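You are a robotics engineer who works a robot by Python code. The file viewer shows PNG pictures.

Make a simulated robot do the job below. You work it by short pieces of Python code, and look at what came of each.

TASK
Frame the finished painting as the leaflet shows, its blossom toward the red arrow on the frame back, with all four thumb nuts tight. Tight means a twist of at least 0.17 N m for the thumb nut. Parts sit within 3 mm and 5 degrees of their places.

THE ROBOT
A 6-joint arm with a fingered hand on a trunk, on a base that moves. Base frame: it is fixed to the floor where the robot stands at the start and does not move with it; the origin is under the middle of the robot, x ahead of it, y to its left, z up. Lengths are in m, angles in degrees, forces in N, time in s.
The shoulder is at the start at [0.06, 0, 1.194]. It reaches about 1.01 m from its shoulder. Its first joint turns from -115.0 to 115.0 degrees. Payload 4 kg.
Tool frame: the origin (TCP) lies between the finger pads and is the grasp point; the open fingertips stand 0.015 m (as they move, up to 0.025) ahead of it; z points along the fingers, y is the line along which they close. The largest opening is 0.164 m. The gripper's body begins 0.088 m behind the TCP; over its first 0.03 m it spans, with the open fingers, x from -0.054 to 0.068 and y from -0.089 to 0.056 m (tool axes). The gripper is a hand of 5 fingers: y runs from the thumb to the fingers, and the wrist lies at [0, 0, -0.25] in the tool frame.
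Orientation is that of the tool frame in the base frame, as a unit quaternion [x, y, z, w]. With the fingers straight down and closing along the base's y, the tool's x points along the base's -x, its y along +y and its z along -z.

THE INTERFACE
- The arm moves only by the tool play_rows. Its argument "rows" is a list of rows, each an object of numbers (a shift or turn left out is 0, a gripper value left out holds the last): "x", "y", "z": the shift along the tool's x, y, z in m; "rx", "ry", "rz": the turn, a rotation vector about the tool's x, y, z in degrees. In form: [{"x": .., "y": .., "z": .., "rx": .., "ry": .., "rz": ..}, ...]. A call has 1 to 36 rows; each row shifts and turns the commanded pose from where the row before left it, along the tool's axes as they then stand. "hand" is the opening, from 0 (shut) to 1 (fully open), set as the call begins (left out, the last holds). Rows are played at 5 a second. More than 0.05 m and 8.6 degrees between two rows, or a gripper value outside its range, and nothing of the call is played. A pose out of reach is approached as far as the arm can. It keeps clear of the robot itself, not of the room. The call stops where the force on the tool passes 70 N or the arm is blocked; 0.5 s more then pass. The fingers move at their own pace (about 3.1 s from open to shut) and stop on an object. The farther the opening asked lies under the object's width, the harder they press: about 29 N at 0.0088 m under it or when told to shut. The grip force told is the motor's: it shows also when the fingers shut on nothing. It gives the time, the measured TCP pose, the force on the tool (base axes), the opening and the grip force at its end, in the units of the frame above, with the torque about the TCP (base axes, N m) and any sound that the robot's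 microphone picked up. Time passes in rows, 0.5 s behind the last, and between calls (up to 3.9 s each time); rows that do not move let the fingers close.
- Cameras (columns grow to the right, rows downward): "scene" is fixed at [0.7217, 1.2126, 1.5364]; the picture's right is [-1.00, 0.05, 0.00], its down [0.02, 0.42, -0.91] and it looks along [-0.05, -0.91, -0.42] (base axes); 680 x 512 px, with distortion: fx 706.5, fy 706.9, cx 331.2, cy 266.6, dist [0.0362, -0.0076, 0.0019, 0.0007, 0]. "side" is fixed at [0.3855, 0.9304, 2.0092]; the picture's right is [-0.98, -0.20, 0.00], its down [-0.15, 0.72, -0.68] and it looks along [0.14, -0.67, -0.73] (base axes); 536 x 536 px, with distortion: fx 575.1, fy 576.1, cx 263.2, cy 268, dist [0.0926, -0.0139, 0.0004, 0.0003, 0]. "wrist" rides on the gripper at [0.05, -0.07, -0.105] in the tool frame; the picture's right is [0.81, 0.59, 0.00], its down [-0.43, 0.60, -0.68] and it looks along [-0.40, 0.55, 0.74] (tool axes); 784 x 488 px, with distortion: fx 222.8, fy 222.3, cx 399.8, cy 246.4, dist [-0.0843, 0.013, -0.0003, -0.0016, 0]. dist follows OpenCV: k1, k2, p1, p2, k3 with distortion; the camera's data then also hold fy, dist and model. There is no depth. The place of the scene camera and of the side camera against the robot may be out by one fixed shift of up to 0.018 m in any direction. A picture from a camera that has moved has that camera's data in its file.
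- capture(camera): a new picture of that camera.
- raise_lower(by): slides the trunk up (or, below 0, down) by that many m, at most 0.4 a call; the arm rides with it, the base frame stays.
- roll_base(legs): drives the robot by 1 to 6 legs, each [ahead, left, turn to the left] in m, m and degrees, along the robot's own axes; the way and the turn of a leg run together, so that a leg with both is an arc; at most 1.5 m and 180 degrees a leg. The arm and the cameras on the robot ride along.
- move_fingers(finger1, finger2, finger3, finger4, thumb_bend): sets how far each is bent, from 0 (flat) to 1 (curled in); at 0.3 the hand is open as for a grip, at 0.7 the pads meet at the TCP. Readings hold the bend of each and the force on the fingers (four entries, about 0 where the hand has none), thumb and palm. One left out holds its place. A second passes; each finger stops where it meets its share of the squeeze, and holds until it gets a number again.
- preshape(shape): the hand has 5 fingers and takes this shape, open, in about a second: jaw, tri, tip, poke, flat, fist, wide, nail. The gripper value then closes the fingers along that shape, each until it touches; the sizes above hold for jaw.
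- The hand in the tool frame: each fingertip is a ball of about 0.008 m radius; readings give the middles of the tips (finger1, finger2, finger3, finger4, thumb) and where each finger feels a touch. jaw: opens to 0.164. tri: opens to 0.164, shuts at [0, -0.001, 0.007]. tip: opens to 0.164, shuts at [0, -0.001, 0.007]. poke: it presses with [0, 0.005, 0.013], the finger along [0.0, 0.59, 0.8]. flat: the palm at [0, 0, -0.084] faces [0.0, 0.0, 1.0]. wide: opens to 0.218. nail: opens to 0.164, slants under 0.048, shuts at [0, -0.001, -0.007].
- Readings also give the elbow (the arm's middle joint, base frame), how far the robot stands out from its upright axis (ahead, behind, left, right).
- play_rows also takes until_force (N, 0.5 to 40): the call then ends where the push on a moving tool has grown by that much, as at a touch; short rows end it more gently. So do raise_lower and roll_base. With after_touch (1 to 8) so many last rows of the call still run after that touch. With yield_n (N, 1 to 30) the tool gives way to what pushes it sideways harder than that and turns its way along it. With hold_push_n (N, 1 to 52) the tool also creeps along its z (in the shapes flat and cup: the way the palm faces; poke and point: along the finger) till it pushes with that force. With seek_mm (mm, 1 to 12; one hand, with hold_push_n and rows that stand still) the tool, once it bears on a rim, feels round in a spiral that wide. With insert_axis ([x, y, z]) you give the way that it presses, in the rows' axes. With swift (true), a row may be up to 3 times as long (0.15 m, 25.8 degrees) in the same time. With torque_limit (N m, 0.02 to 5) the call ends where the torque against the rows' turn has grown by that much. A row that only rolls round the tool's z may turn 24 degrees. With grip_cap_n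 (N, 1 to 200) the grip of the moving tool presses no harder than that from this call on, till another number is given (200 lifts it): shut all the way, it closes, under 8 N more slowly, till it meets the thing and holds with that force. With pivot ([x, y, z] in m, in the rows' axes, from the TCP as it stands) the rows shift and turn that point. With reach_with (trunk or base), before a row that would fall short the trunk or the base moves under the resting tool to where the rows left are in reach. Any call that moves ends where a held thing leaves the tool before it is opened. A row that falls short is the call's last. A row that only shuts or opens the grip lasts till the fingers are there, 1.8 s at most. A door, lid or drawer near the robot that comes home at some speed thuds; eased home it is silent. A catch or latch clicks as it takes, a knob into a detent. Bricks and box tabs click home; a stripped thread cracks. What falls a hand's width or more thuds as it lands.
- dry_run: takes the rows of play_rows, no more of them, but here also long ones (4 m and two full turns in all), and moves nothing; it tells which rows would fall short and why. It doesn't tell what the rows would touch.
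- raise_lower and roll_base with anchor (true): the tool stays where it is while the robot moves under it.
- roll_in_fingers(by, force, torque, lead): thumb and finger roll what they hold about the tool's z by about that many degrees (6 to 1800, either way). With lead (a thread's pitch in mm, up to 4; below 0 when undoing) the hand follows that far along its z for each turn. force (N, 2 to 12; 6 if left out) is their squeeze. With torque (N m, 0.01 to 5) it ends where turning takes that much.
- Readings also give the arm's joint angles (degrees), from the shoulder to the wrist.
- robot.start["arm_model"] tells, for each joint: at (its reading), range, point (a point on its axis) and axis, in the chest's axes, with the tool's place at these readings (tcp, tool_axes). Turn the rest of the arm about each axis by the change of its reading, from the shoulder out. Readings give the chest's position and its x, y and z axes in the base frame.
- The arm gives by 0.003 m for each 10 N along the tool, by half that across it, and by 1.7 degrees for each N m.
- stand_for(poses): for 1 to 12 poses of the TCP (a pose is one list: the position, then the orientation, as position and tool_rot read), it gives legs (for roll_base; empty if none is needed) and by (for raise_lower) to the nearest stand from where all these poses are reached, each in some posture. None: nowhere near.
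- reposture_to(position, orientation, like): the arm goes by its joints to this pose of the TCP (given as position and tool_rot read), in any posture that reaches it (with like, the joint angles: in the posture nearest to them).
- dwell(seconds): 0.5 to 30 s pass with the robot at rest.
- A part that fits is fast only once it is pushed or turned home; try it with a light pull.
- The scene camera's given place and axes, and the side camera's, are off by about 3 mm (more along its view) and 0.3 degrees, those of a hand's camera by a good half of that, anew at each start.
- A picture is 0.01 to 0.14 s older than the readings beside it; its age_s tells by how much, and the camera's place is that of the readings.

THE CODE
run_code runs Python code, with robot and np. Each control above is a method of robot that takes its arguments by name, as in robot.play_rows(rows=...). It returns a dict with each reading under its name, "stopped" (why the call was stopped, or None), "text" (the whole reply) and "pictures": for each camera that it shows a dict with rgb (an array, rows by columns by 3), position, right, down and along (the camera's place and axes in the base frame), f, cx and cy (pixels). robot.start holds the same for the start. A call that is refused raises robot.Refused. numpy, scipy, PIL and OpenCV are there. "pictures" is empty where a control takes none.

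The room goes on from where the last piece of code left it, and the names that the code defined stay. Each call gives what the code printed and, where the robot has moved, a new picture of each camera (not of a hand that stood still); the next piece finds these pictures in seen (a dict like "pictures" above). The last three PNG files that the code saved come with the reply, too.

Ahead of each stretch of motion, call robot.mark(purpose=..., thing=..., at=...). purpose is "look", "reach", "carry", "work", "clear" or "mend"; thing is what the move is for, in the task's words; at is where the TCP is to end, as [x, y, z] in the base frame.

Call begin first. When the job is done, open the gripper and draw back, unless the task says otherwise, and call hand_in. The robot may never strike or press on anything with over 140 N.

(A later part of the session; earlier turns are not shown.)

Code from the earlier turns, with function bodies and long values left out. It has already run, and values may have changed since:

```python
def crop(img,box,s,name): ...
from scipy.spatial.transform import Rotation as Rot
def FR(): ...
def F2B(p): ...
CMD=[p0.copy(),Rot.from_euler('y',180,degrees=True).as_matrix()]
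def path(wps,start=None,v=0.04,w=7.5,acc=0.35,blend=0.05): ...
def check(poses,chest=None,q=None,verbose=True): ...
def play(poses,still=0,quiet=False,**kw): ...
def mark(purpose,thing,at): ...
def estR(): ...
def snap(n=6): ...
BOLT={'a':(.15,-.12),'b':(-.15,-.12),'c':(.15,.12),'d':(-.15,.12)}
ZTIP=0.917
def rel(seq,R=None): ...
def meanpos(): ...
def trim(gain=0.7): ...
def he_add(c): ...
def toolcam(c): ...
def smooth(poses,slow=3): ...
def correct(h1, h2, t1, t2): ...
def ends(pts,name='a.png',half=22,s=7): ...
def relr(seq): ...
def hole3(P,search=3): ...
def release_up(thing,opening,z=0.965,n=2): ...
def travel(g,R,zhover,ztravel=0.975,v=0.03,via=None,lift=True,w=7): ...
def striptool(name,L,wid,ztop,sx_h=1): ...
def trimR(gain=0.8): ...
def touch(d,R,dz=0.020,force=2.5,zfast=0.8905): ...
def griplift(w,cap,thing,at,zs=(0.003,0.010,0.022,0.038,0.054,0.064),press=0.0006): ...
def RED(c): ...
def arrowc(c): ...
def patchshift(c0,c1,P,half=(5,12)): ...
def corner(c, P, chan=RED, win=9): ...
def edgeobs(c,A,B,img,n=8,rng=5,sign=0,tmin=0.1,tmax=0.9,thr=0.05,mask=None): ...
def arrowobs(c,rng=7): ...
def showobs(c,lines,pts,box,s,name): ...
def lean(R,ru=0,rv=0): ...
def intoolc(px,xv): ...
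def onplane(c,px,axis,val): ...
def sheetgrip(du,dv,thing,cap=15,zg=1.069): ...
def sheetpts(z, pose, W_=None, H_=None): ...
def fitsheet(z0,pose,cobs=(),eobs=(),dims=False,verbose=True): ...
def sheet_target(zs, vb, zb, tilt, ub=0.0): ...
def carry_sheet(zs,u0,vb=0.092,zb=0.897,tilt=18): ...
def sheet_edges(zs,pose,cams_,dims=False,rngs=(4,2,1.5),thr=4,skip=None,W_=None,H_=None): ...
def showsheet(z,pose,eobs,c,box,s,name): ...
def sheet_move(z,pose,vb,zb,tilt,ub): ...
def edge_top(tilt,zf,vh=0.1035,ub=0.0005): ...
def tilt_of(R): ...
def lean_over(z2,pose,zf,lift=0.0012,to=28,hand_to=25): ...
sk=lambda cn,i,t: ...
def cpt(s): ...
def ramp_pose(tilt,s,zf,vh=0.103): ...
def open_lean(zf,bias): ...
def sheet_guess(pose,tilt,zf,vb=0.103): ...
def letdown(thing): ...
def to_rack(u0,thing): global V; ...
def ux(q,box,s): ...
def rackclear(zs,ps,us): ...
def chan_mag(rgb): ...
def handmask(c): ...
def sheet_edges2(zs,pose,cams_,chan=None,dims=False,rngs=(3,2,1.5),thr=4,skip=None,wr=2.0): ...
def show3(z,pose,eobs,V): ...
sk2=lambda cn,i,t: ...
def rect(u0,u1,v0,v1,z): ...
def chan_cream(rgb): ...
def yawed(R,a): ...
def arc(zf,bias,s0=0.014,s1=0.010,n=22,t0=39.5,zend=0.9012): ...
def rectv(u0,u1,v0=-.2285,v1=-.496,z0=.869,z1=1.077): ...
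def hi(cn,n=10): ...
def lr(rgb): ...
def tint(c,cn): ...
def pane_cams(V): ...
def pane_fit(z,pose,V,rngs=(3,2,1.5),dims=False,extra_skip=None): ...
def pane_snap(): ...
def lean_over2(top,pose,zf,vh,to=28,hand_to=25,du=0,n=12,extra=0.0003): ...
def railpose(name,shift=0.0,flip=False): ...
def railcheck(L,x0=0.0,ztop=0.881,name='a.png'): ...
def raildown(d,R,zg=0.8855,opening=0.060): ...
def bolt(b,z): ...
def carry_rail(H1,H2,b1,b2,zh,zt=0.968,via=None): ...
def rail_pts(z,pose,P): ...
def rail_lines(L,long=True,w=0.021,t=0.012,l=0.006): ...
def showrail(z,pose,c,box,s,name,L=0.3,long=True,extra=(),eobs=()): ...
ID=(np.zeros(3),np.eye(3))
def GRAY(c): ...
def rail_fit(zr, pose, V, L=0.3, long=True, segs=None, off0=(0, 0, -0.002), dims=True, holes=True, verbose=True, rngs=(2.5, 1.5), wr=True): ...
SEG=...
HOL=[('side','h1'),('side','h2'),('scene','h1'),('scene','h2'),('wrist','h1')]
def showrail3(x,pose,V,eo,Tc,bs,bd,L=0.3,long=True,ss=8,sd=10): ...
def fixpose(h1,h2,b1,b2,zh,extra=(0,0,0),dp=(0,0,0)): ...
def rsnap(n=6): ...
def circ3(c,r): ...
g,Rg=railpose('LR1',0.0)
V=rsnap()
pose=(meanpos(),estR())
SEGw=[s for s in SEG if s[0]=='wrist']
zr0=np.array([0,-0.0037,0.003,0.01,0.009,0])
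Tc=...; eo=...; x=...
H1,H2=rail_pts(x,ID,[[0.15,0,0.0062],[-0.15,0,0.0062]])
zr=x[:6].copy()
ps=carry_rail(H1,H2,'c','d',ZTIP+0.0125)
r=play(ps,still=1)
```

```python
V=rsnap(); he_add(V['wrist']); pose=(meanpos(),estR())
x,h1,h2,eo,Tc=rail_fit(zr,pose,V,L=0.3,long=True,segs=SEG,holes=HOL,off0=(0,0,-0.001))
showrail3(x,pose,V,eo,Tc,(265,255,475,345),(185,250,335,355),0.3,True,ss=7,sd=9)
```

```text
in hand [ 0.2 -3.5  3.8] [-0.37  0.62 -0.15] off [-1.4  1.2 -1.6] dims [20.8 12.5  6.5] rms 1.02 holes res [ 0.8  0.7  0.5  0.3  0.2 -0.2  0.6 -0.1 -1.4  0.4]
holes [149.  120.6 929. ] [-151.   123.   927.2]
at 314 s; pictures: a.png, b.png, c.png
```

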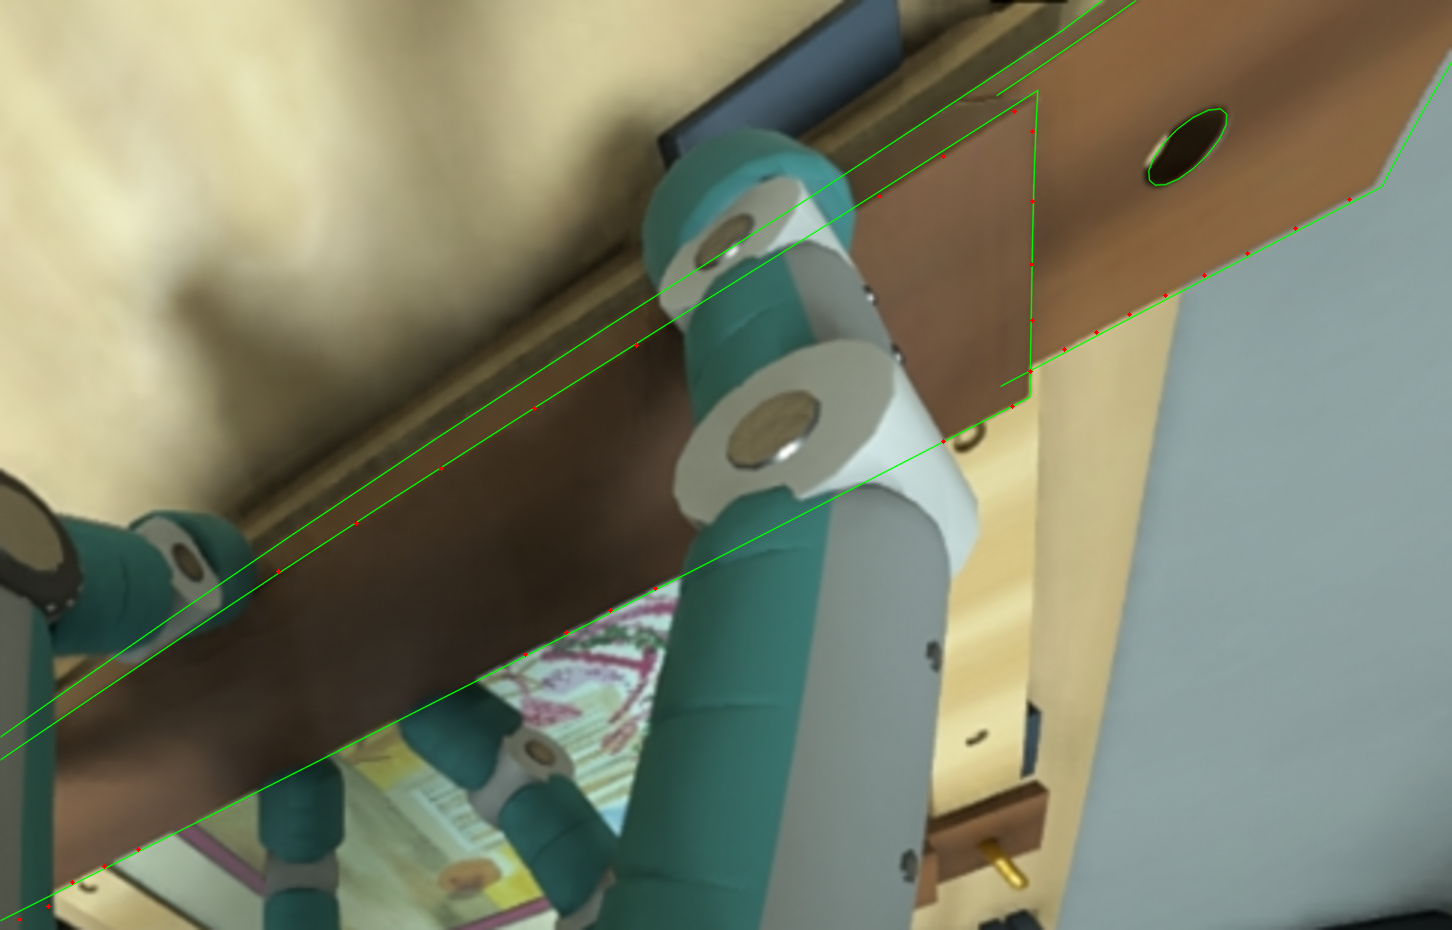

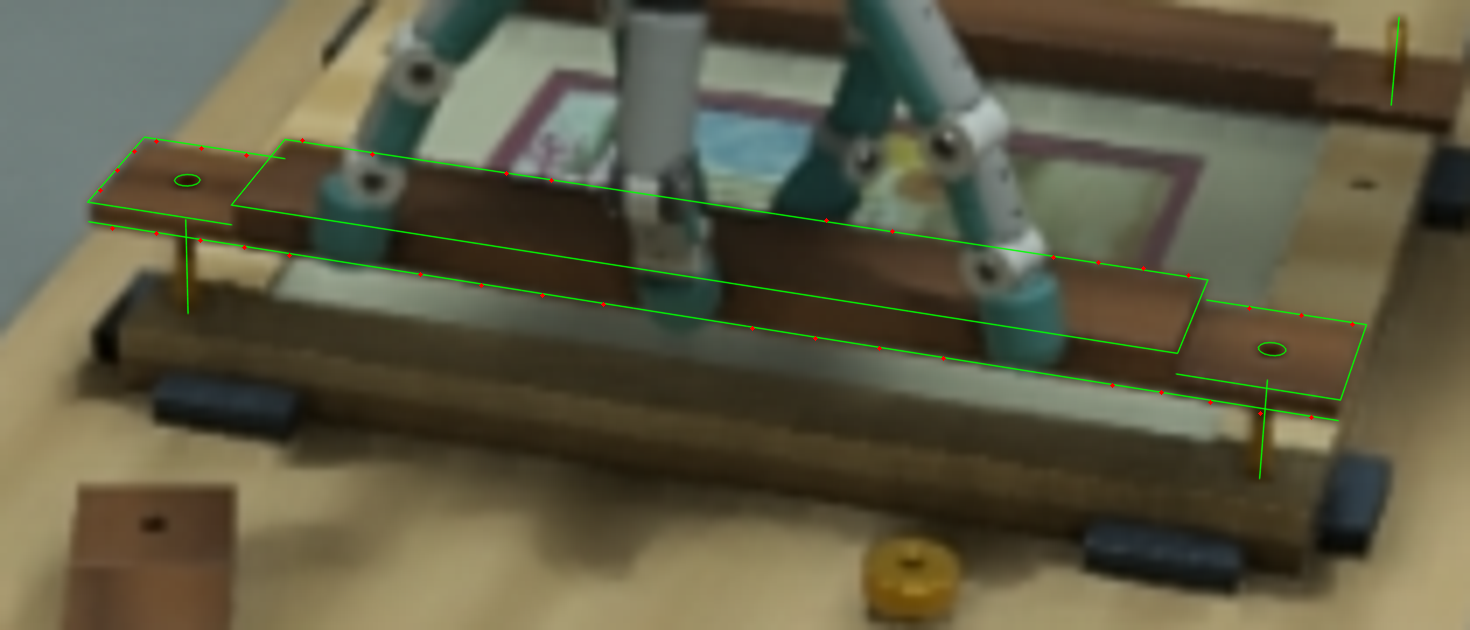

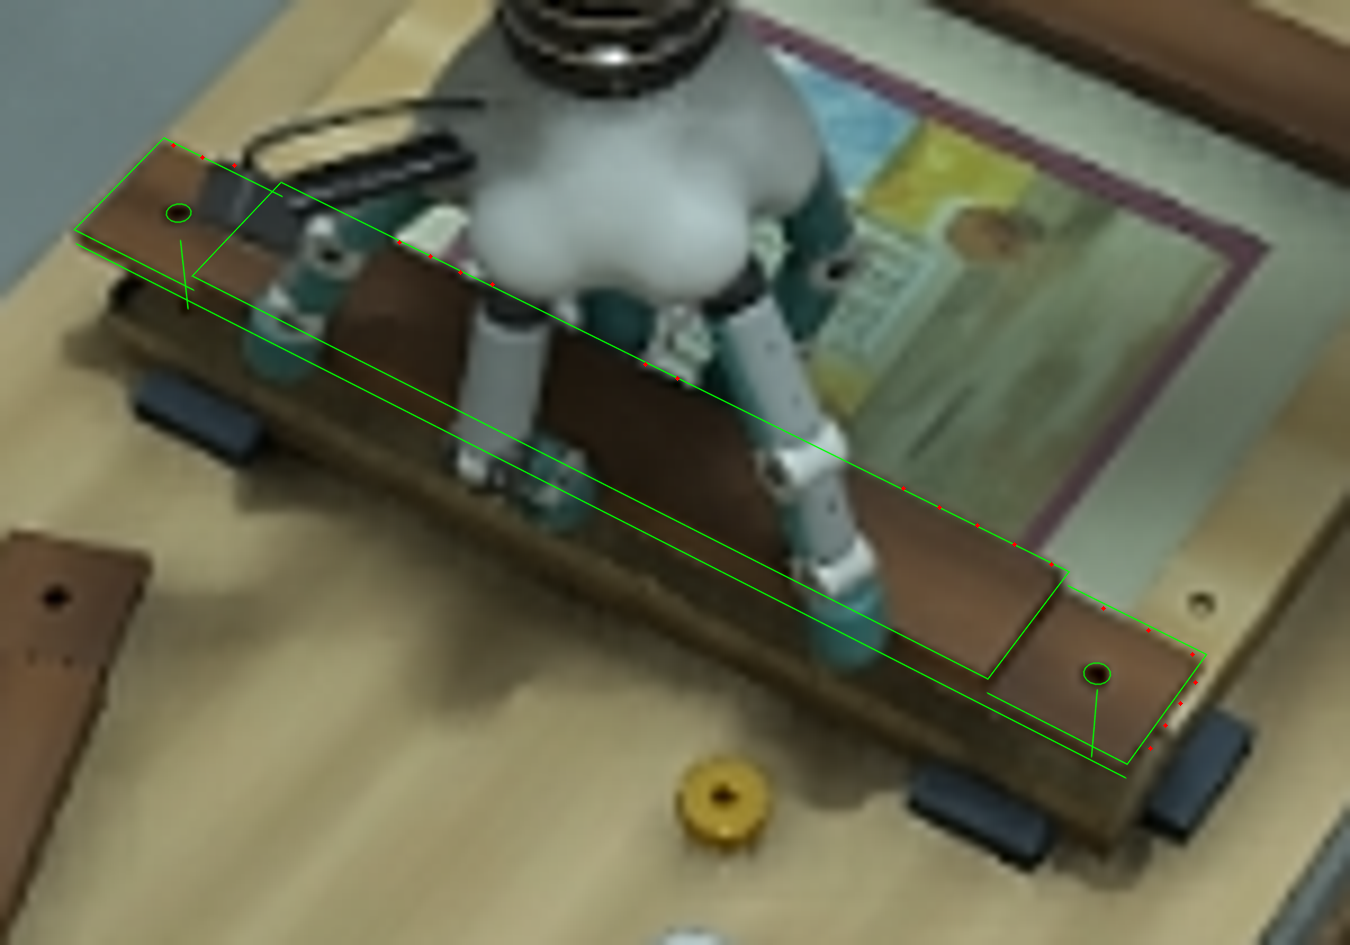

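```python
print(BOLT)
p,R=fixpose(h1,h2,'c','d',0.9262,extra=(0,0.1,0),dp=(0,-0.3,0))
print(np.round((p-CMD[0])@FR()*1000,2),np.round(np.degrees(Rot.from_matrix(R@CMD[1].T).as_rotvec()@FR()),2))
r=play(path([(p,R)],v=0.002,w=0.45,acc=0.7),still=1)
V=rsnap(); he_add(V['wrist']); pose=(meanpos(),estR()); zr=x[:6].copy()
x,h1,h2,eo,Tc=rail_fit(zr,pose,V,L=0.3,long=True,segs=SEG,holes=HOL,off0=(-0.0007,0.0006,-0.0013))
showrail3(x,pose,V,eo,Tc,(265,255,475,345),(185,250,335,355),0.3,True,ss=7,sd=9)
```

```text
{'a': (0.15, -0.12), 'b': (-0.15, -0.12), 'c': (0.15, 0.12), 'd': (-0.15, 0.12)}
shift [ 1.1 -1.8 -1.9] turn [0.   0.34 0.46]
[ 1.09 -2.09 -1.93] [0.   0.44 0.46]
t 315.7 stop None | F-frame [ -0.4 117.3 937.2] yaw -90.33 z [-0.0181 -0.0012 -0.9998] | err [-1.3  2.  -0.8] [ 0.13  0.26 -0.17] 
   f [ 0.2  0.2 -1.7] tq [ 0.02  -0.025  0.   ] w 0.0486 g 15.5 ff [1.2, 7.7, 9.0, 1.7, 13.9, 0.0] q [-4.1, 52.7, 0.0, 96.5, 0.7, 31.7, 114.2]
   > touch: [[0.089, -0.0244, 0.0036], [0.0183, 0.0181, 0.0054], [-0.0179, 0.0175, 0.0049], [-0.0892, -0.0238, 0.0039], [-0.0007, -0.0237, 0.0051]]
   > joints allow a turn about the tool's z of: [50.0, -280.0]
in hand [ 0.3 -3.4  3.9] [-0.23  0.65 -0.14] off [-0.5  0.8 -1.4] dims [20.8 12.5  6.4] rms 1.0 holes res [ 0.5  0.8 -0.3  0.6  0.1 -0.1  0.7  0.3 -1.   0.4]
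holes [149.6 120.1 924.8] [-150.4  120.6  926.9]
at 316 s; pictures: scene, wrist, side, a.png, b.png, c.png
```

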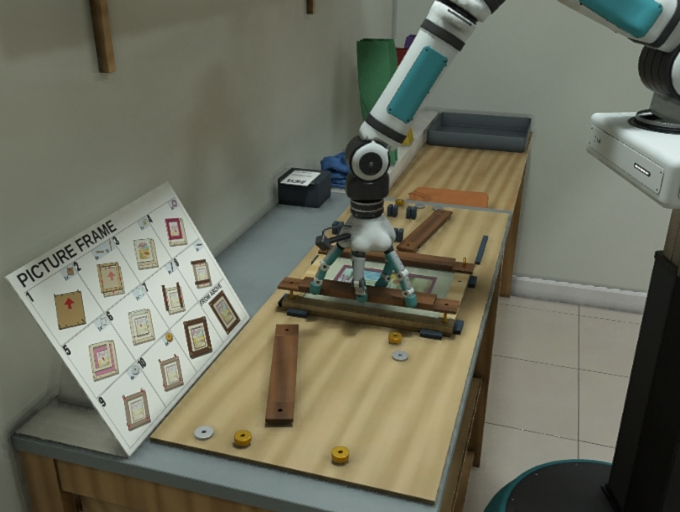

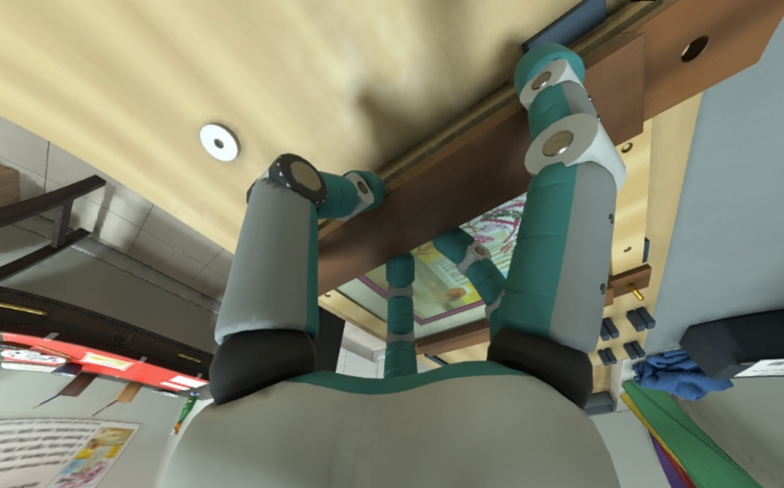

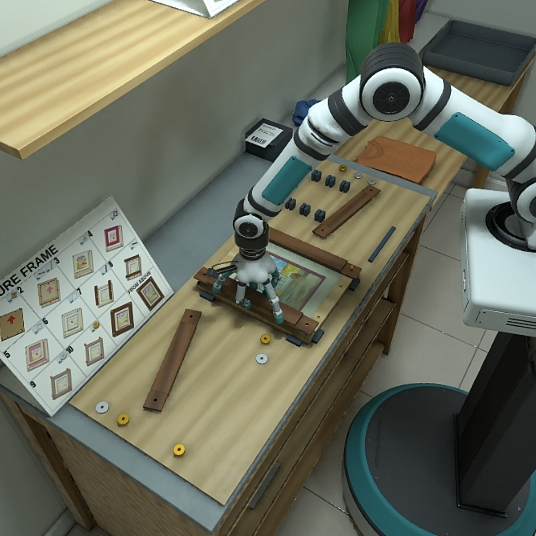

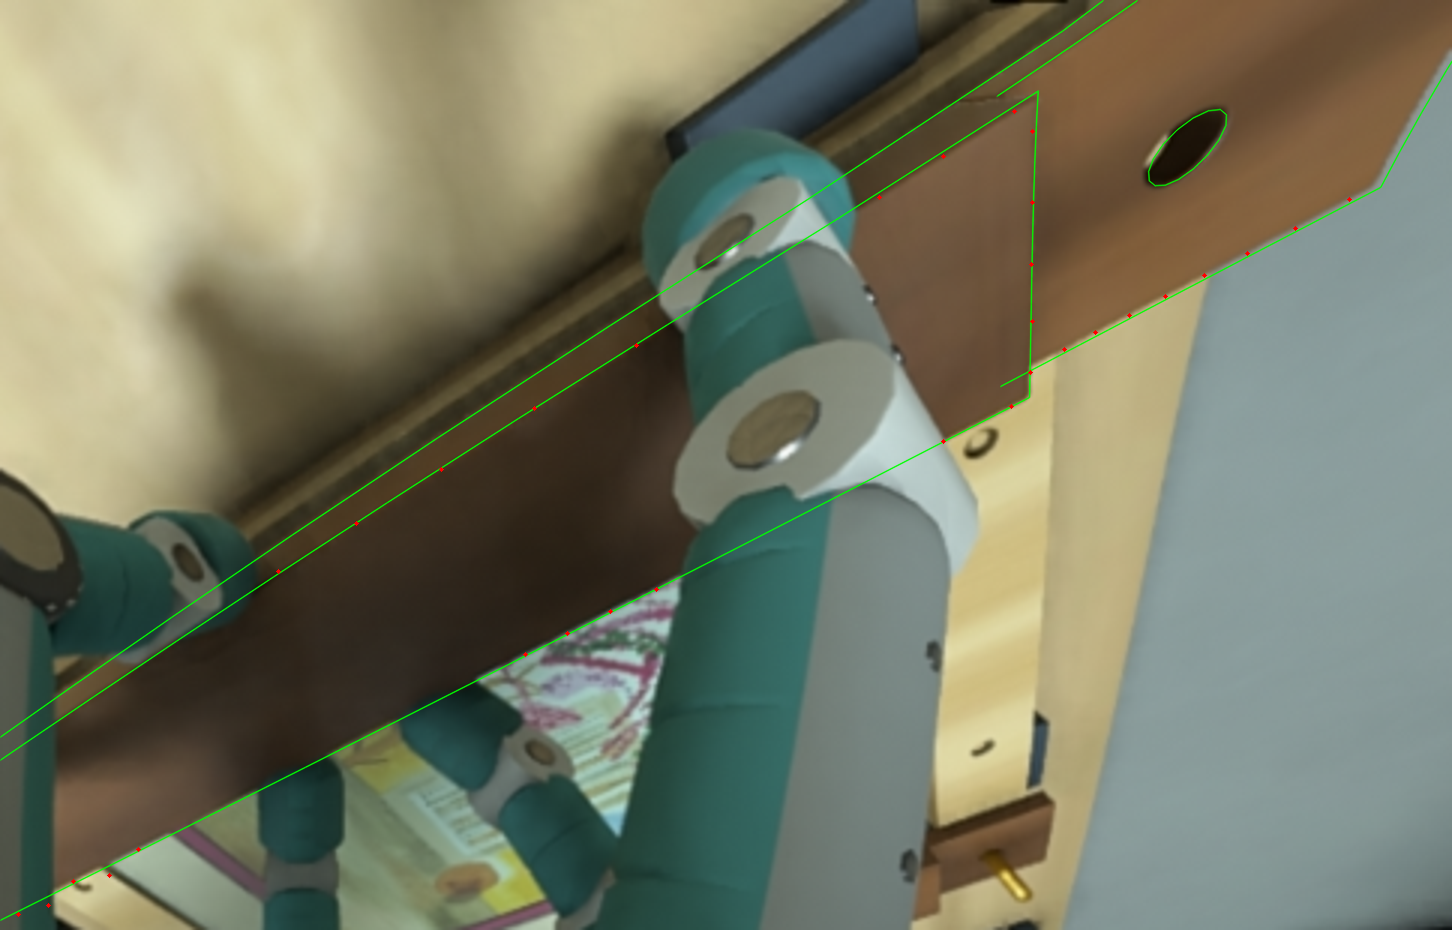

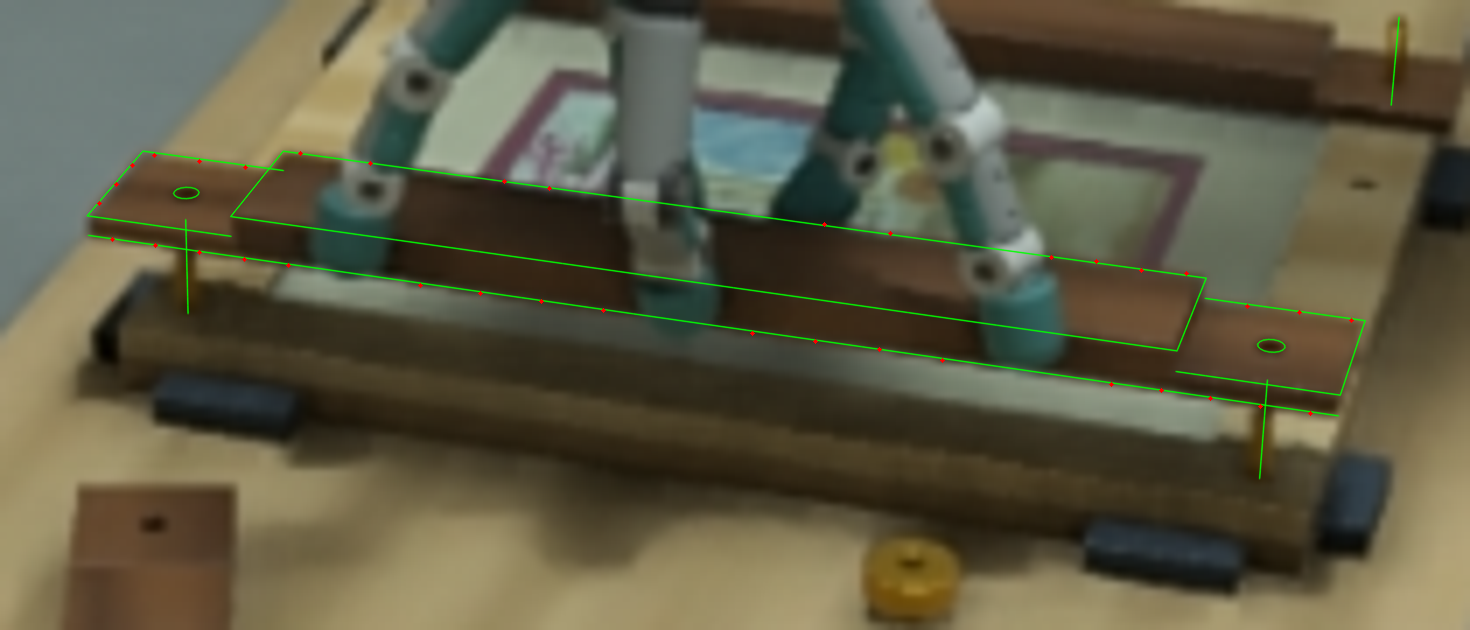

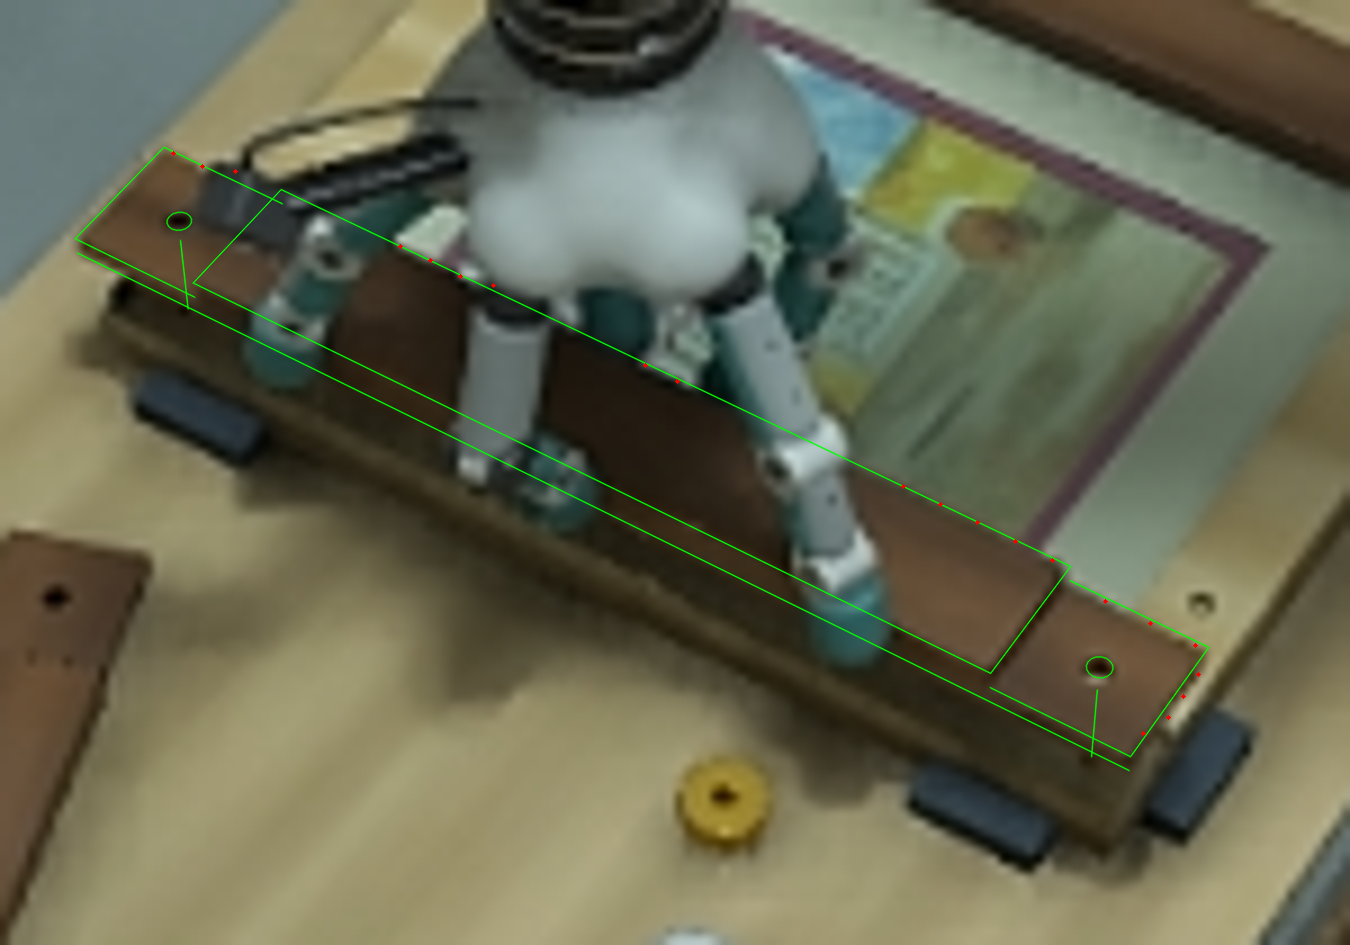

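```python
r=play(rel([(0.2,-0.5,-1),(0.2,-0.6,-3),(0.2,-0.6,-5),(0.2,-0.6,-7),(0.2,-0.6,-9),(0.2,-0.6,-11)]),still=2,until_force=5)
V=rsnap(); 
crop(V['wrist']['rgb'],(665,15,730,80),12,'a.png')
crop(V['scene']['rgb'],(265,255,475,345),7,'b.png'); crop(V['side']['rgb'],(185,250,335,355),9,'c.png')
```

```text
t 317.4 stop None | F-frame [  0.4 115.4 925.5] yaw -90.33 z [-0.0181 -0.0012 -0.9998] | err [-0.7  0.8 -1.5] [ 0.13  0.26 -0.17] 
   f [ 0.3  0.  -0.7] tq [0.015 0.016 0.05 ] w 0.0479 g 15.7 ff [0.9, 7.7, 9.4, 1.6, 14.5, 0.1] q [-4.1, 54.1, 0.0, 95.9, 0.8, 30.9, 114.2]
   > mean force: [-0.14, -0.15, -1.25]
   > touch: [[0.0884, -0.023, 0.0026], [0.018, 0.0182, 0.0065], [-0.0185, 0.0186, 0.0062], [-0.0896, -0.0241, 0.0042], [0.0, -0.0238, 0.0054]]
   > joints allow a turn about the tool's z of: [50.0, -280.0]
at 317 s; pictures: scene, wrist, side, a.png, b.png, c.png
```

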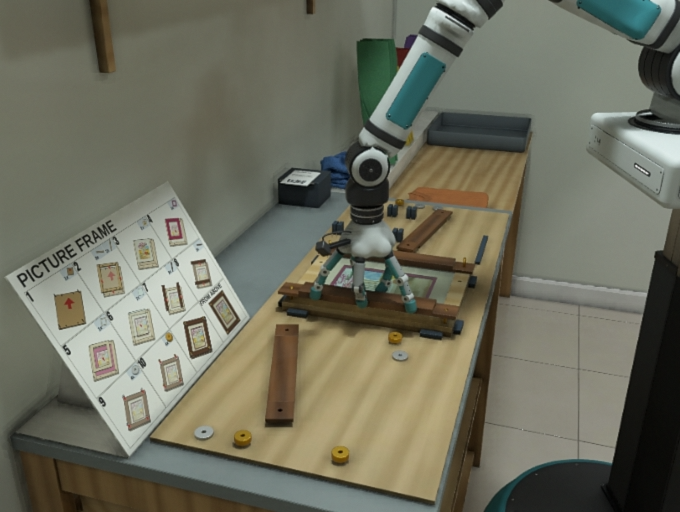

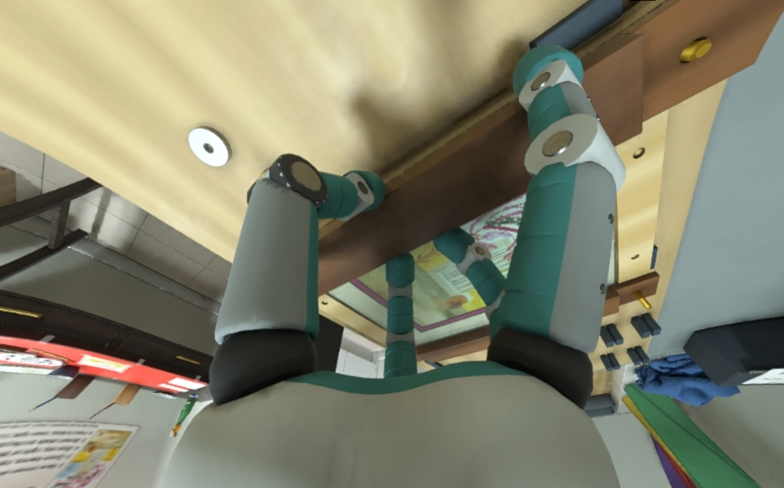

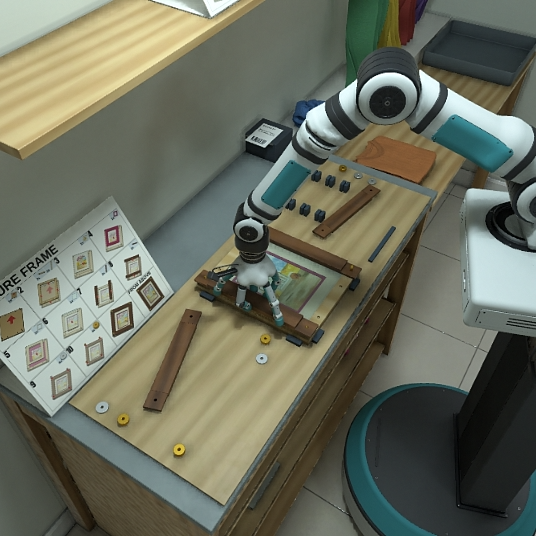

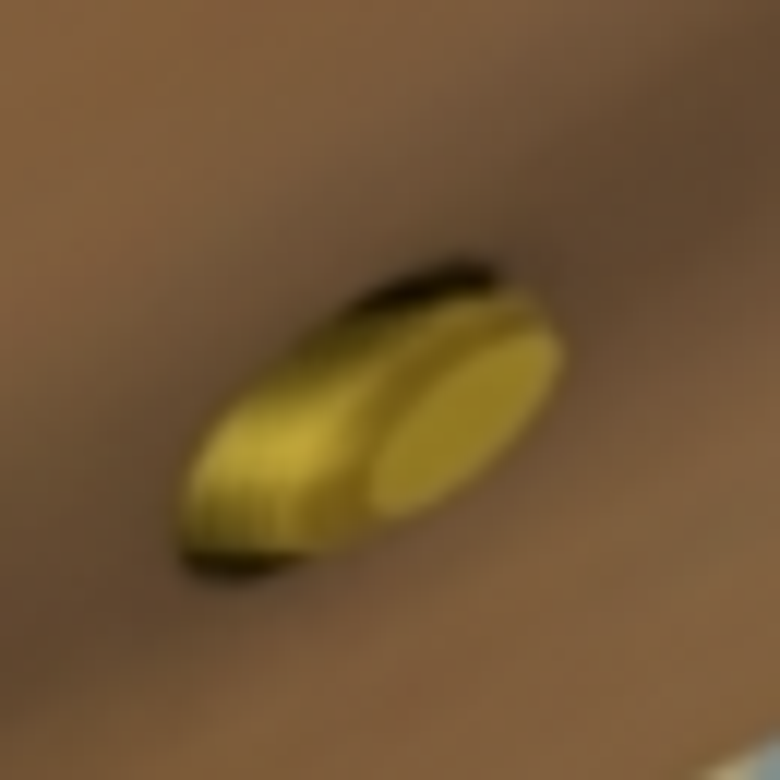

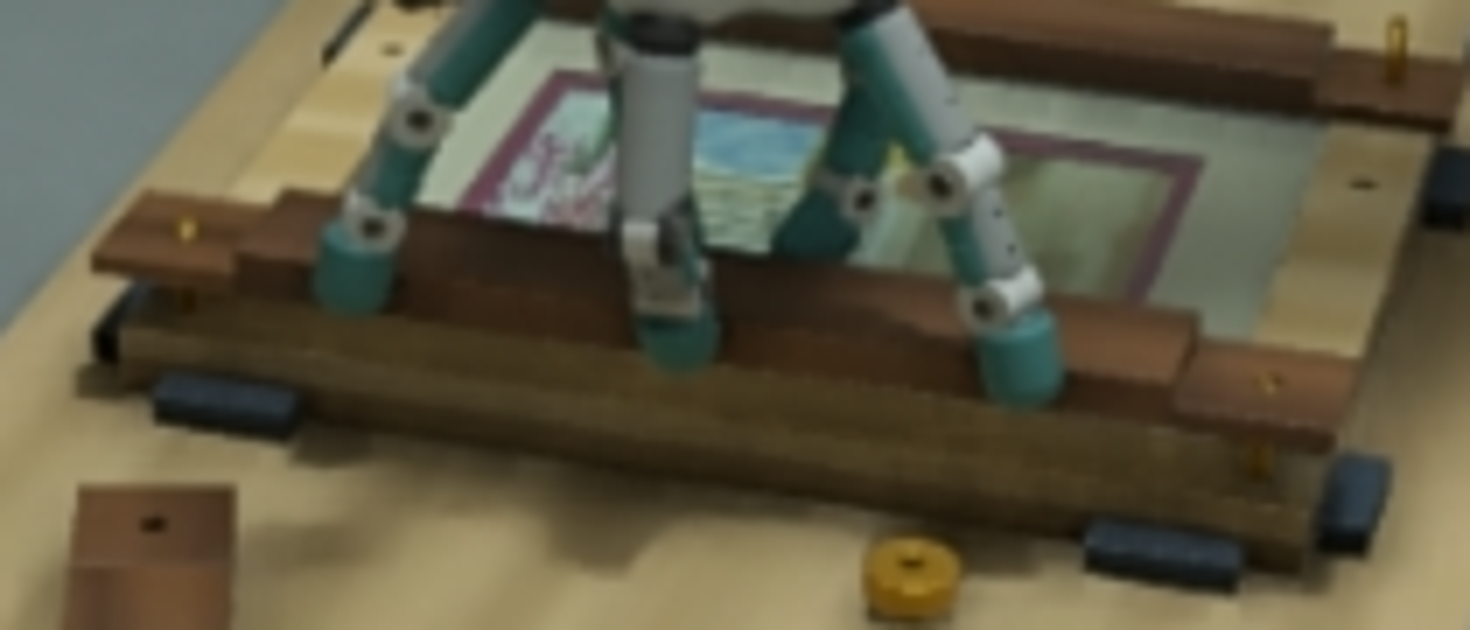

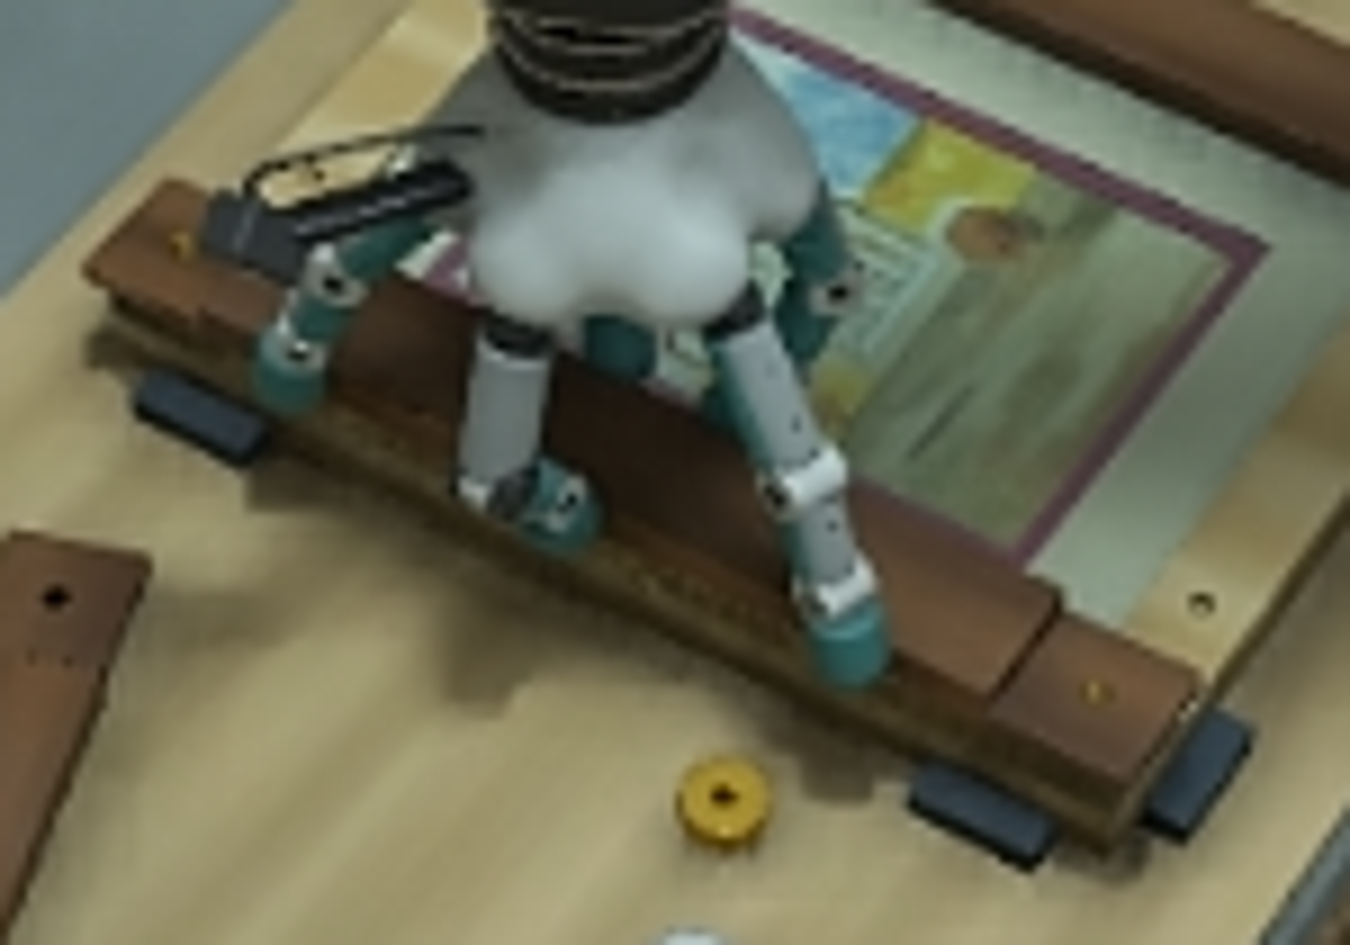

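```python
r=play(rel([(0,0.1,-z) for z in (1.5,3,4.5,6,8,10.5,13,15.5,17.5,19,20.5,22,23.5,25)]),until_force=5)
V=rsnap(); 
crop(V['scene']['rgb'],(265,255,475,345),7,'b.png'); crop(V['side']['rgb'],(185,250,335,355),9,'c.png')
```

```text
t 320.5 stop stopped in row 13: the force on the tool changed by as much as was asked; the commanded pose now lies on the row's line, as far along as the tool got | F-frame [  1.4 115.3 907.5] yaw -90.21 z [-0.0177 -0.0032 -0.9998] | err [0.3 0.5 5.5] [ 0.02  0.24 -0.05] 
   f [-0.6 -0.3  1.4] tq [ 0.005 -0.041 -0.01 ] w 0.0479 g 15.7 ff [0.9, 8.1, 9.4, 1.6, 14.8, 0.0] q [-4.0, 56.7, 0.0, 94.7, 0.7, 29.4, 114.2]
   > touch: [[0.0888, -0.023, 0.0016], [0.0178, 0.018, 0.0045], [-0.0182, 0.0182, 0.0064], [-0.0882, -0.0238, 0.0039], [0.0003, -0.0246, 0.0056]]
   > joints allow a turn about the tool's z of: [50.0, -280.0]
   > stopped in row 13: the force on the tool changed by as much as was asked; the commanded pose now lies on the row's line, as far along as the tool got
at 320 s; pictures: scene, wrist, side, b.png, c.png
```

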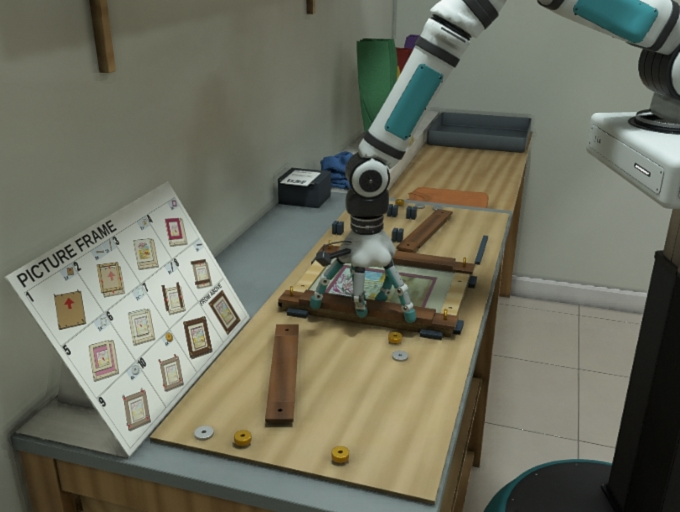

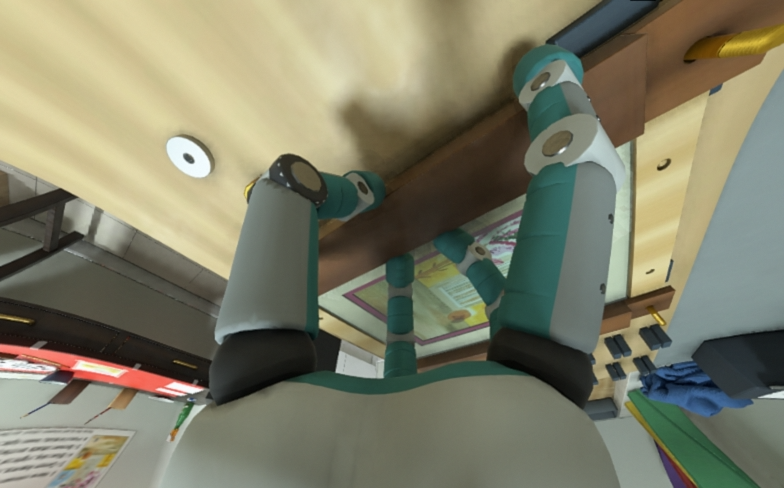

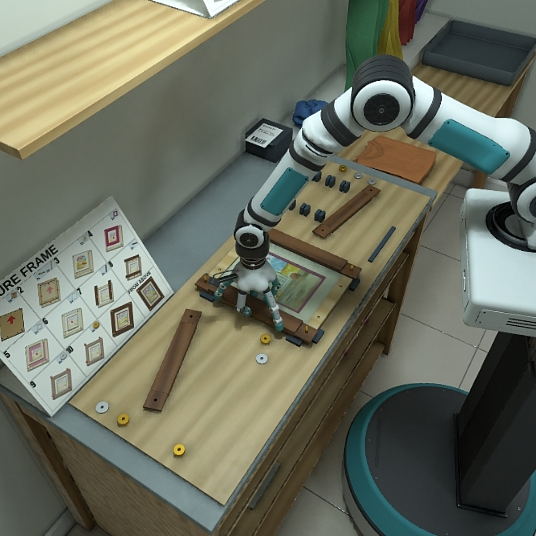

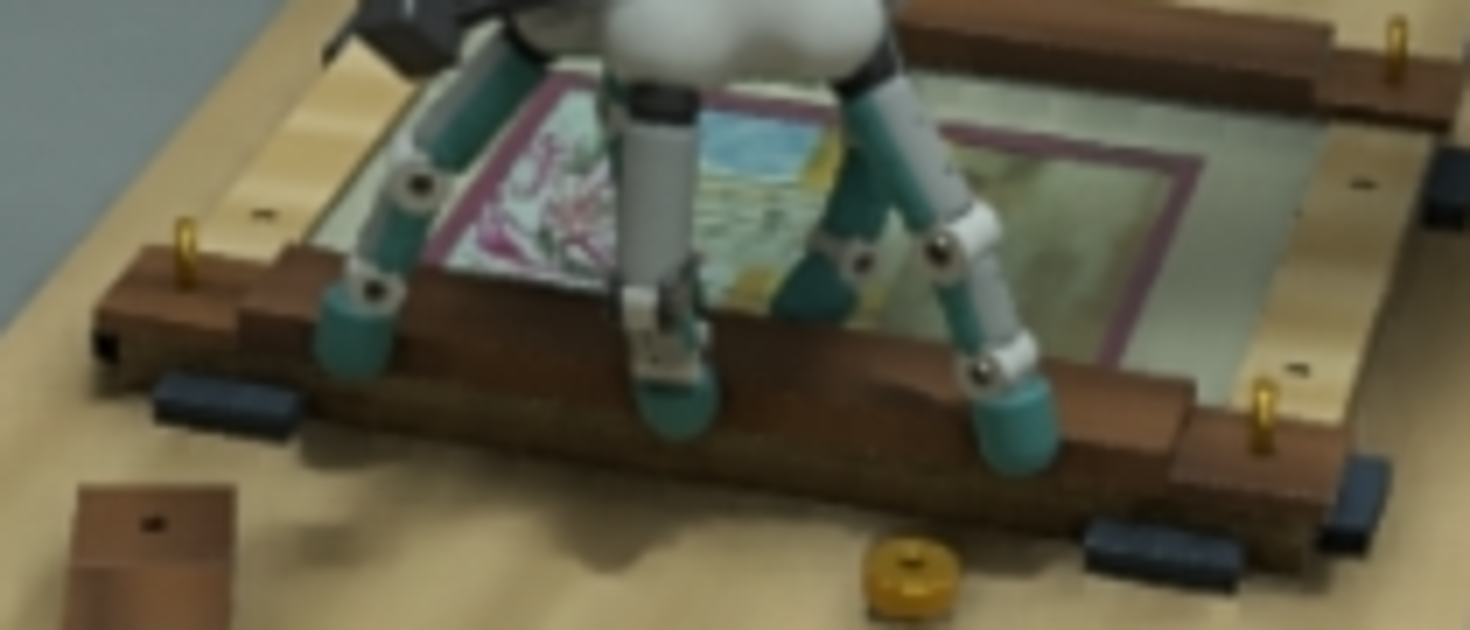

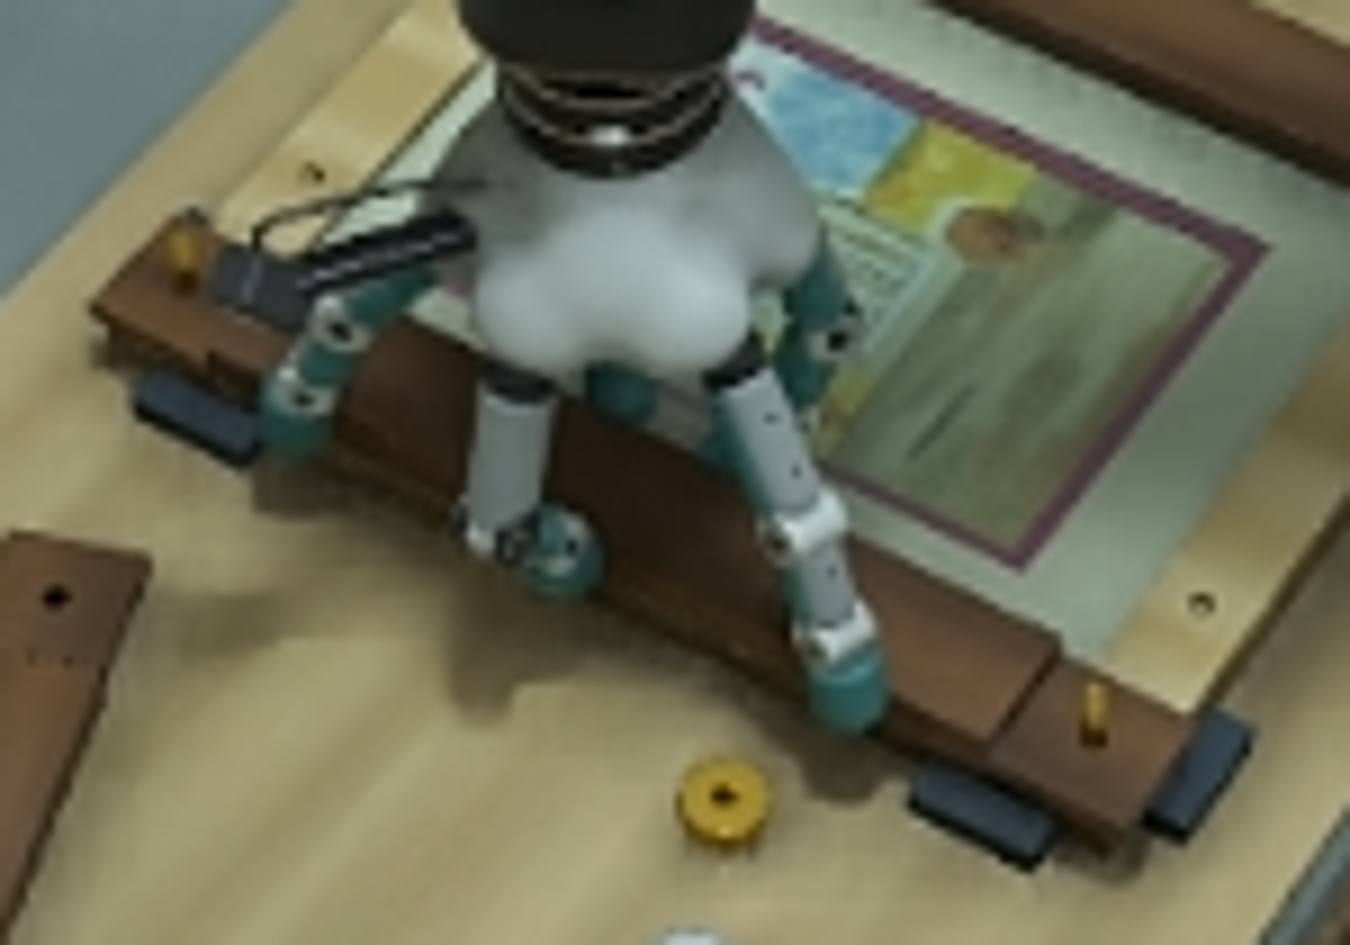

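```python
CMD[0]=meanpos(); CMD[1]=estR()
g,Rg=railpose('SR1')
Q,E=check([(g+[0,0,0.08],Rg),(g+[0,0,0.03],Rg),(g,Rg)]); print(Q.round(),E)
assert E.max()<0.05
release_up('long rail',0.060,n=2)
mark('reach','short rail',g)
r=play(travel(g,Rg,0.915,ztravel=0.965),still=1); trim(); trimR()
V=snap(); he_add(V['wrist']); Tc,zt=railcheck(0.24+0.084,0,ztop=0.8825)
```

```text
SR1 grip [ 86.  335.8 885.7] yaw 18.51
ik: maxerr 0.000 min [-17.  78.   0.  25.   0.  62.  19.] max [-17.  91.   0.  40.   0.  63.  19.] step [0. 7. 0. 7. 0. 1. 0.] n 3
[[-17.  78.   0.  40.   0.  62.  19.]
 [-17.  85.   0.  33.   0.  62.  19.]
 [-17.  91.   0.  25.   0.  63.  19.]] [0. 0. 0.]
t 322.0 stop None | F-frame [  1.4 115.2 907.2] yaw -90.21 z [-0.02   -0.0016 -0.9998] | err [ 0.6  0.6 -0.3] [0.05 0.16 0.02] 
   f [ 0.3  0.1 -0.1] tq [-0.004  0.009  0.   ] w 0.0592 g 0.1 ff [0.3, 0.0, 0.1, 0.1, 0.1, 0.1] q [-4.0, 56.7, 0.0, 94.6, 0.8, 29.5, 114.1]
   > mean force: [0.08, 0.29, 0.43]
   > joints allow a turn about the tool's z of: [50.0, -280.0]
ik: maxerr 0.000 min [-17.  51.   0.  33.  -0.  30.  19.] max [ -4.  85.   0.  97.   1.  62. 115.] step [1. 3. 0. 5. 0. 3. 6.] n 26
t 327.5 stop None | F-frame [ 86.1 337.6 914. ] yaw 18.33 z [-0.0017 -0.0036 -1.    ] | err [ 0.1  1.8 -1. ] [-0.21  0.1  -0.18] 
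   f [-0.2 -0.2 -0.1] tq [ 0.02  -0.025 -0.02 ] w 0.0606 g 0.1 ff [0.0, 0.0, 0.0, 0.0, 0.0, 0.0] q [-17.3, 84.9, 0.0, 33.6, -0.1, 61.6, 19.5]
   > joints allow a turn about the tool's z of: [150.0, -190.0]
[[0.1113, -0.0368, -0.0115], [0.0227, 0.0304, 0.0067], [-0.0227, 0.0306, 0.007], [-0.1116, -0.0371, -0.0108], [0.0002, -0.0387, 0.006]]
at 328 s; pictures: scene, wrist, side, a.png
```

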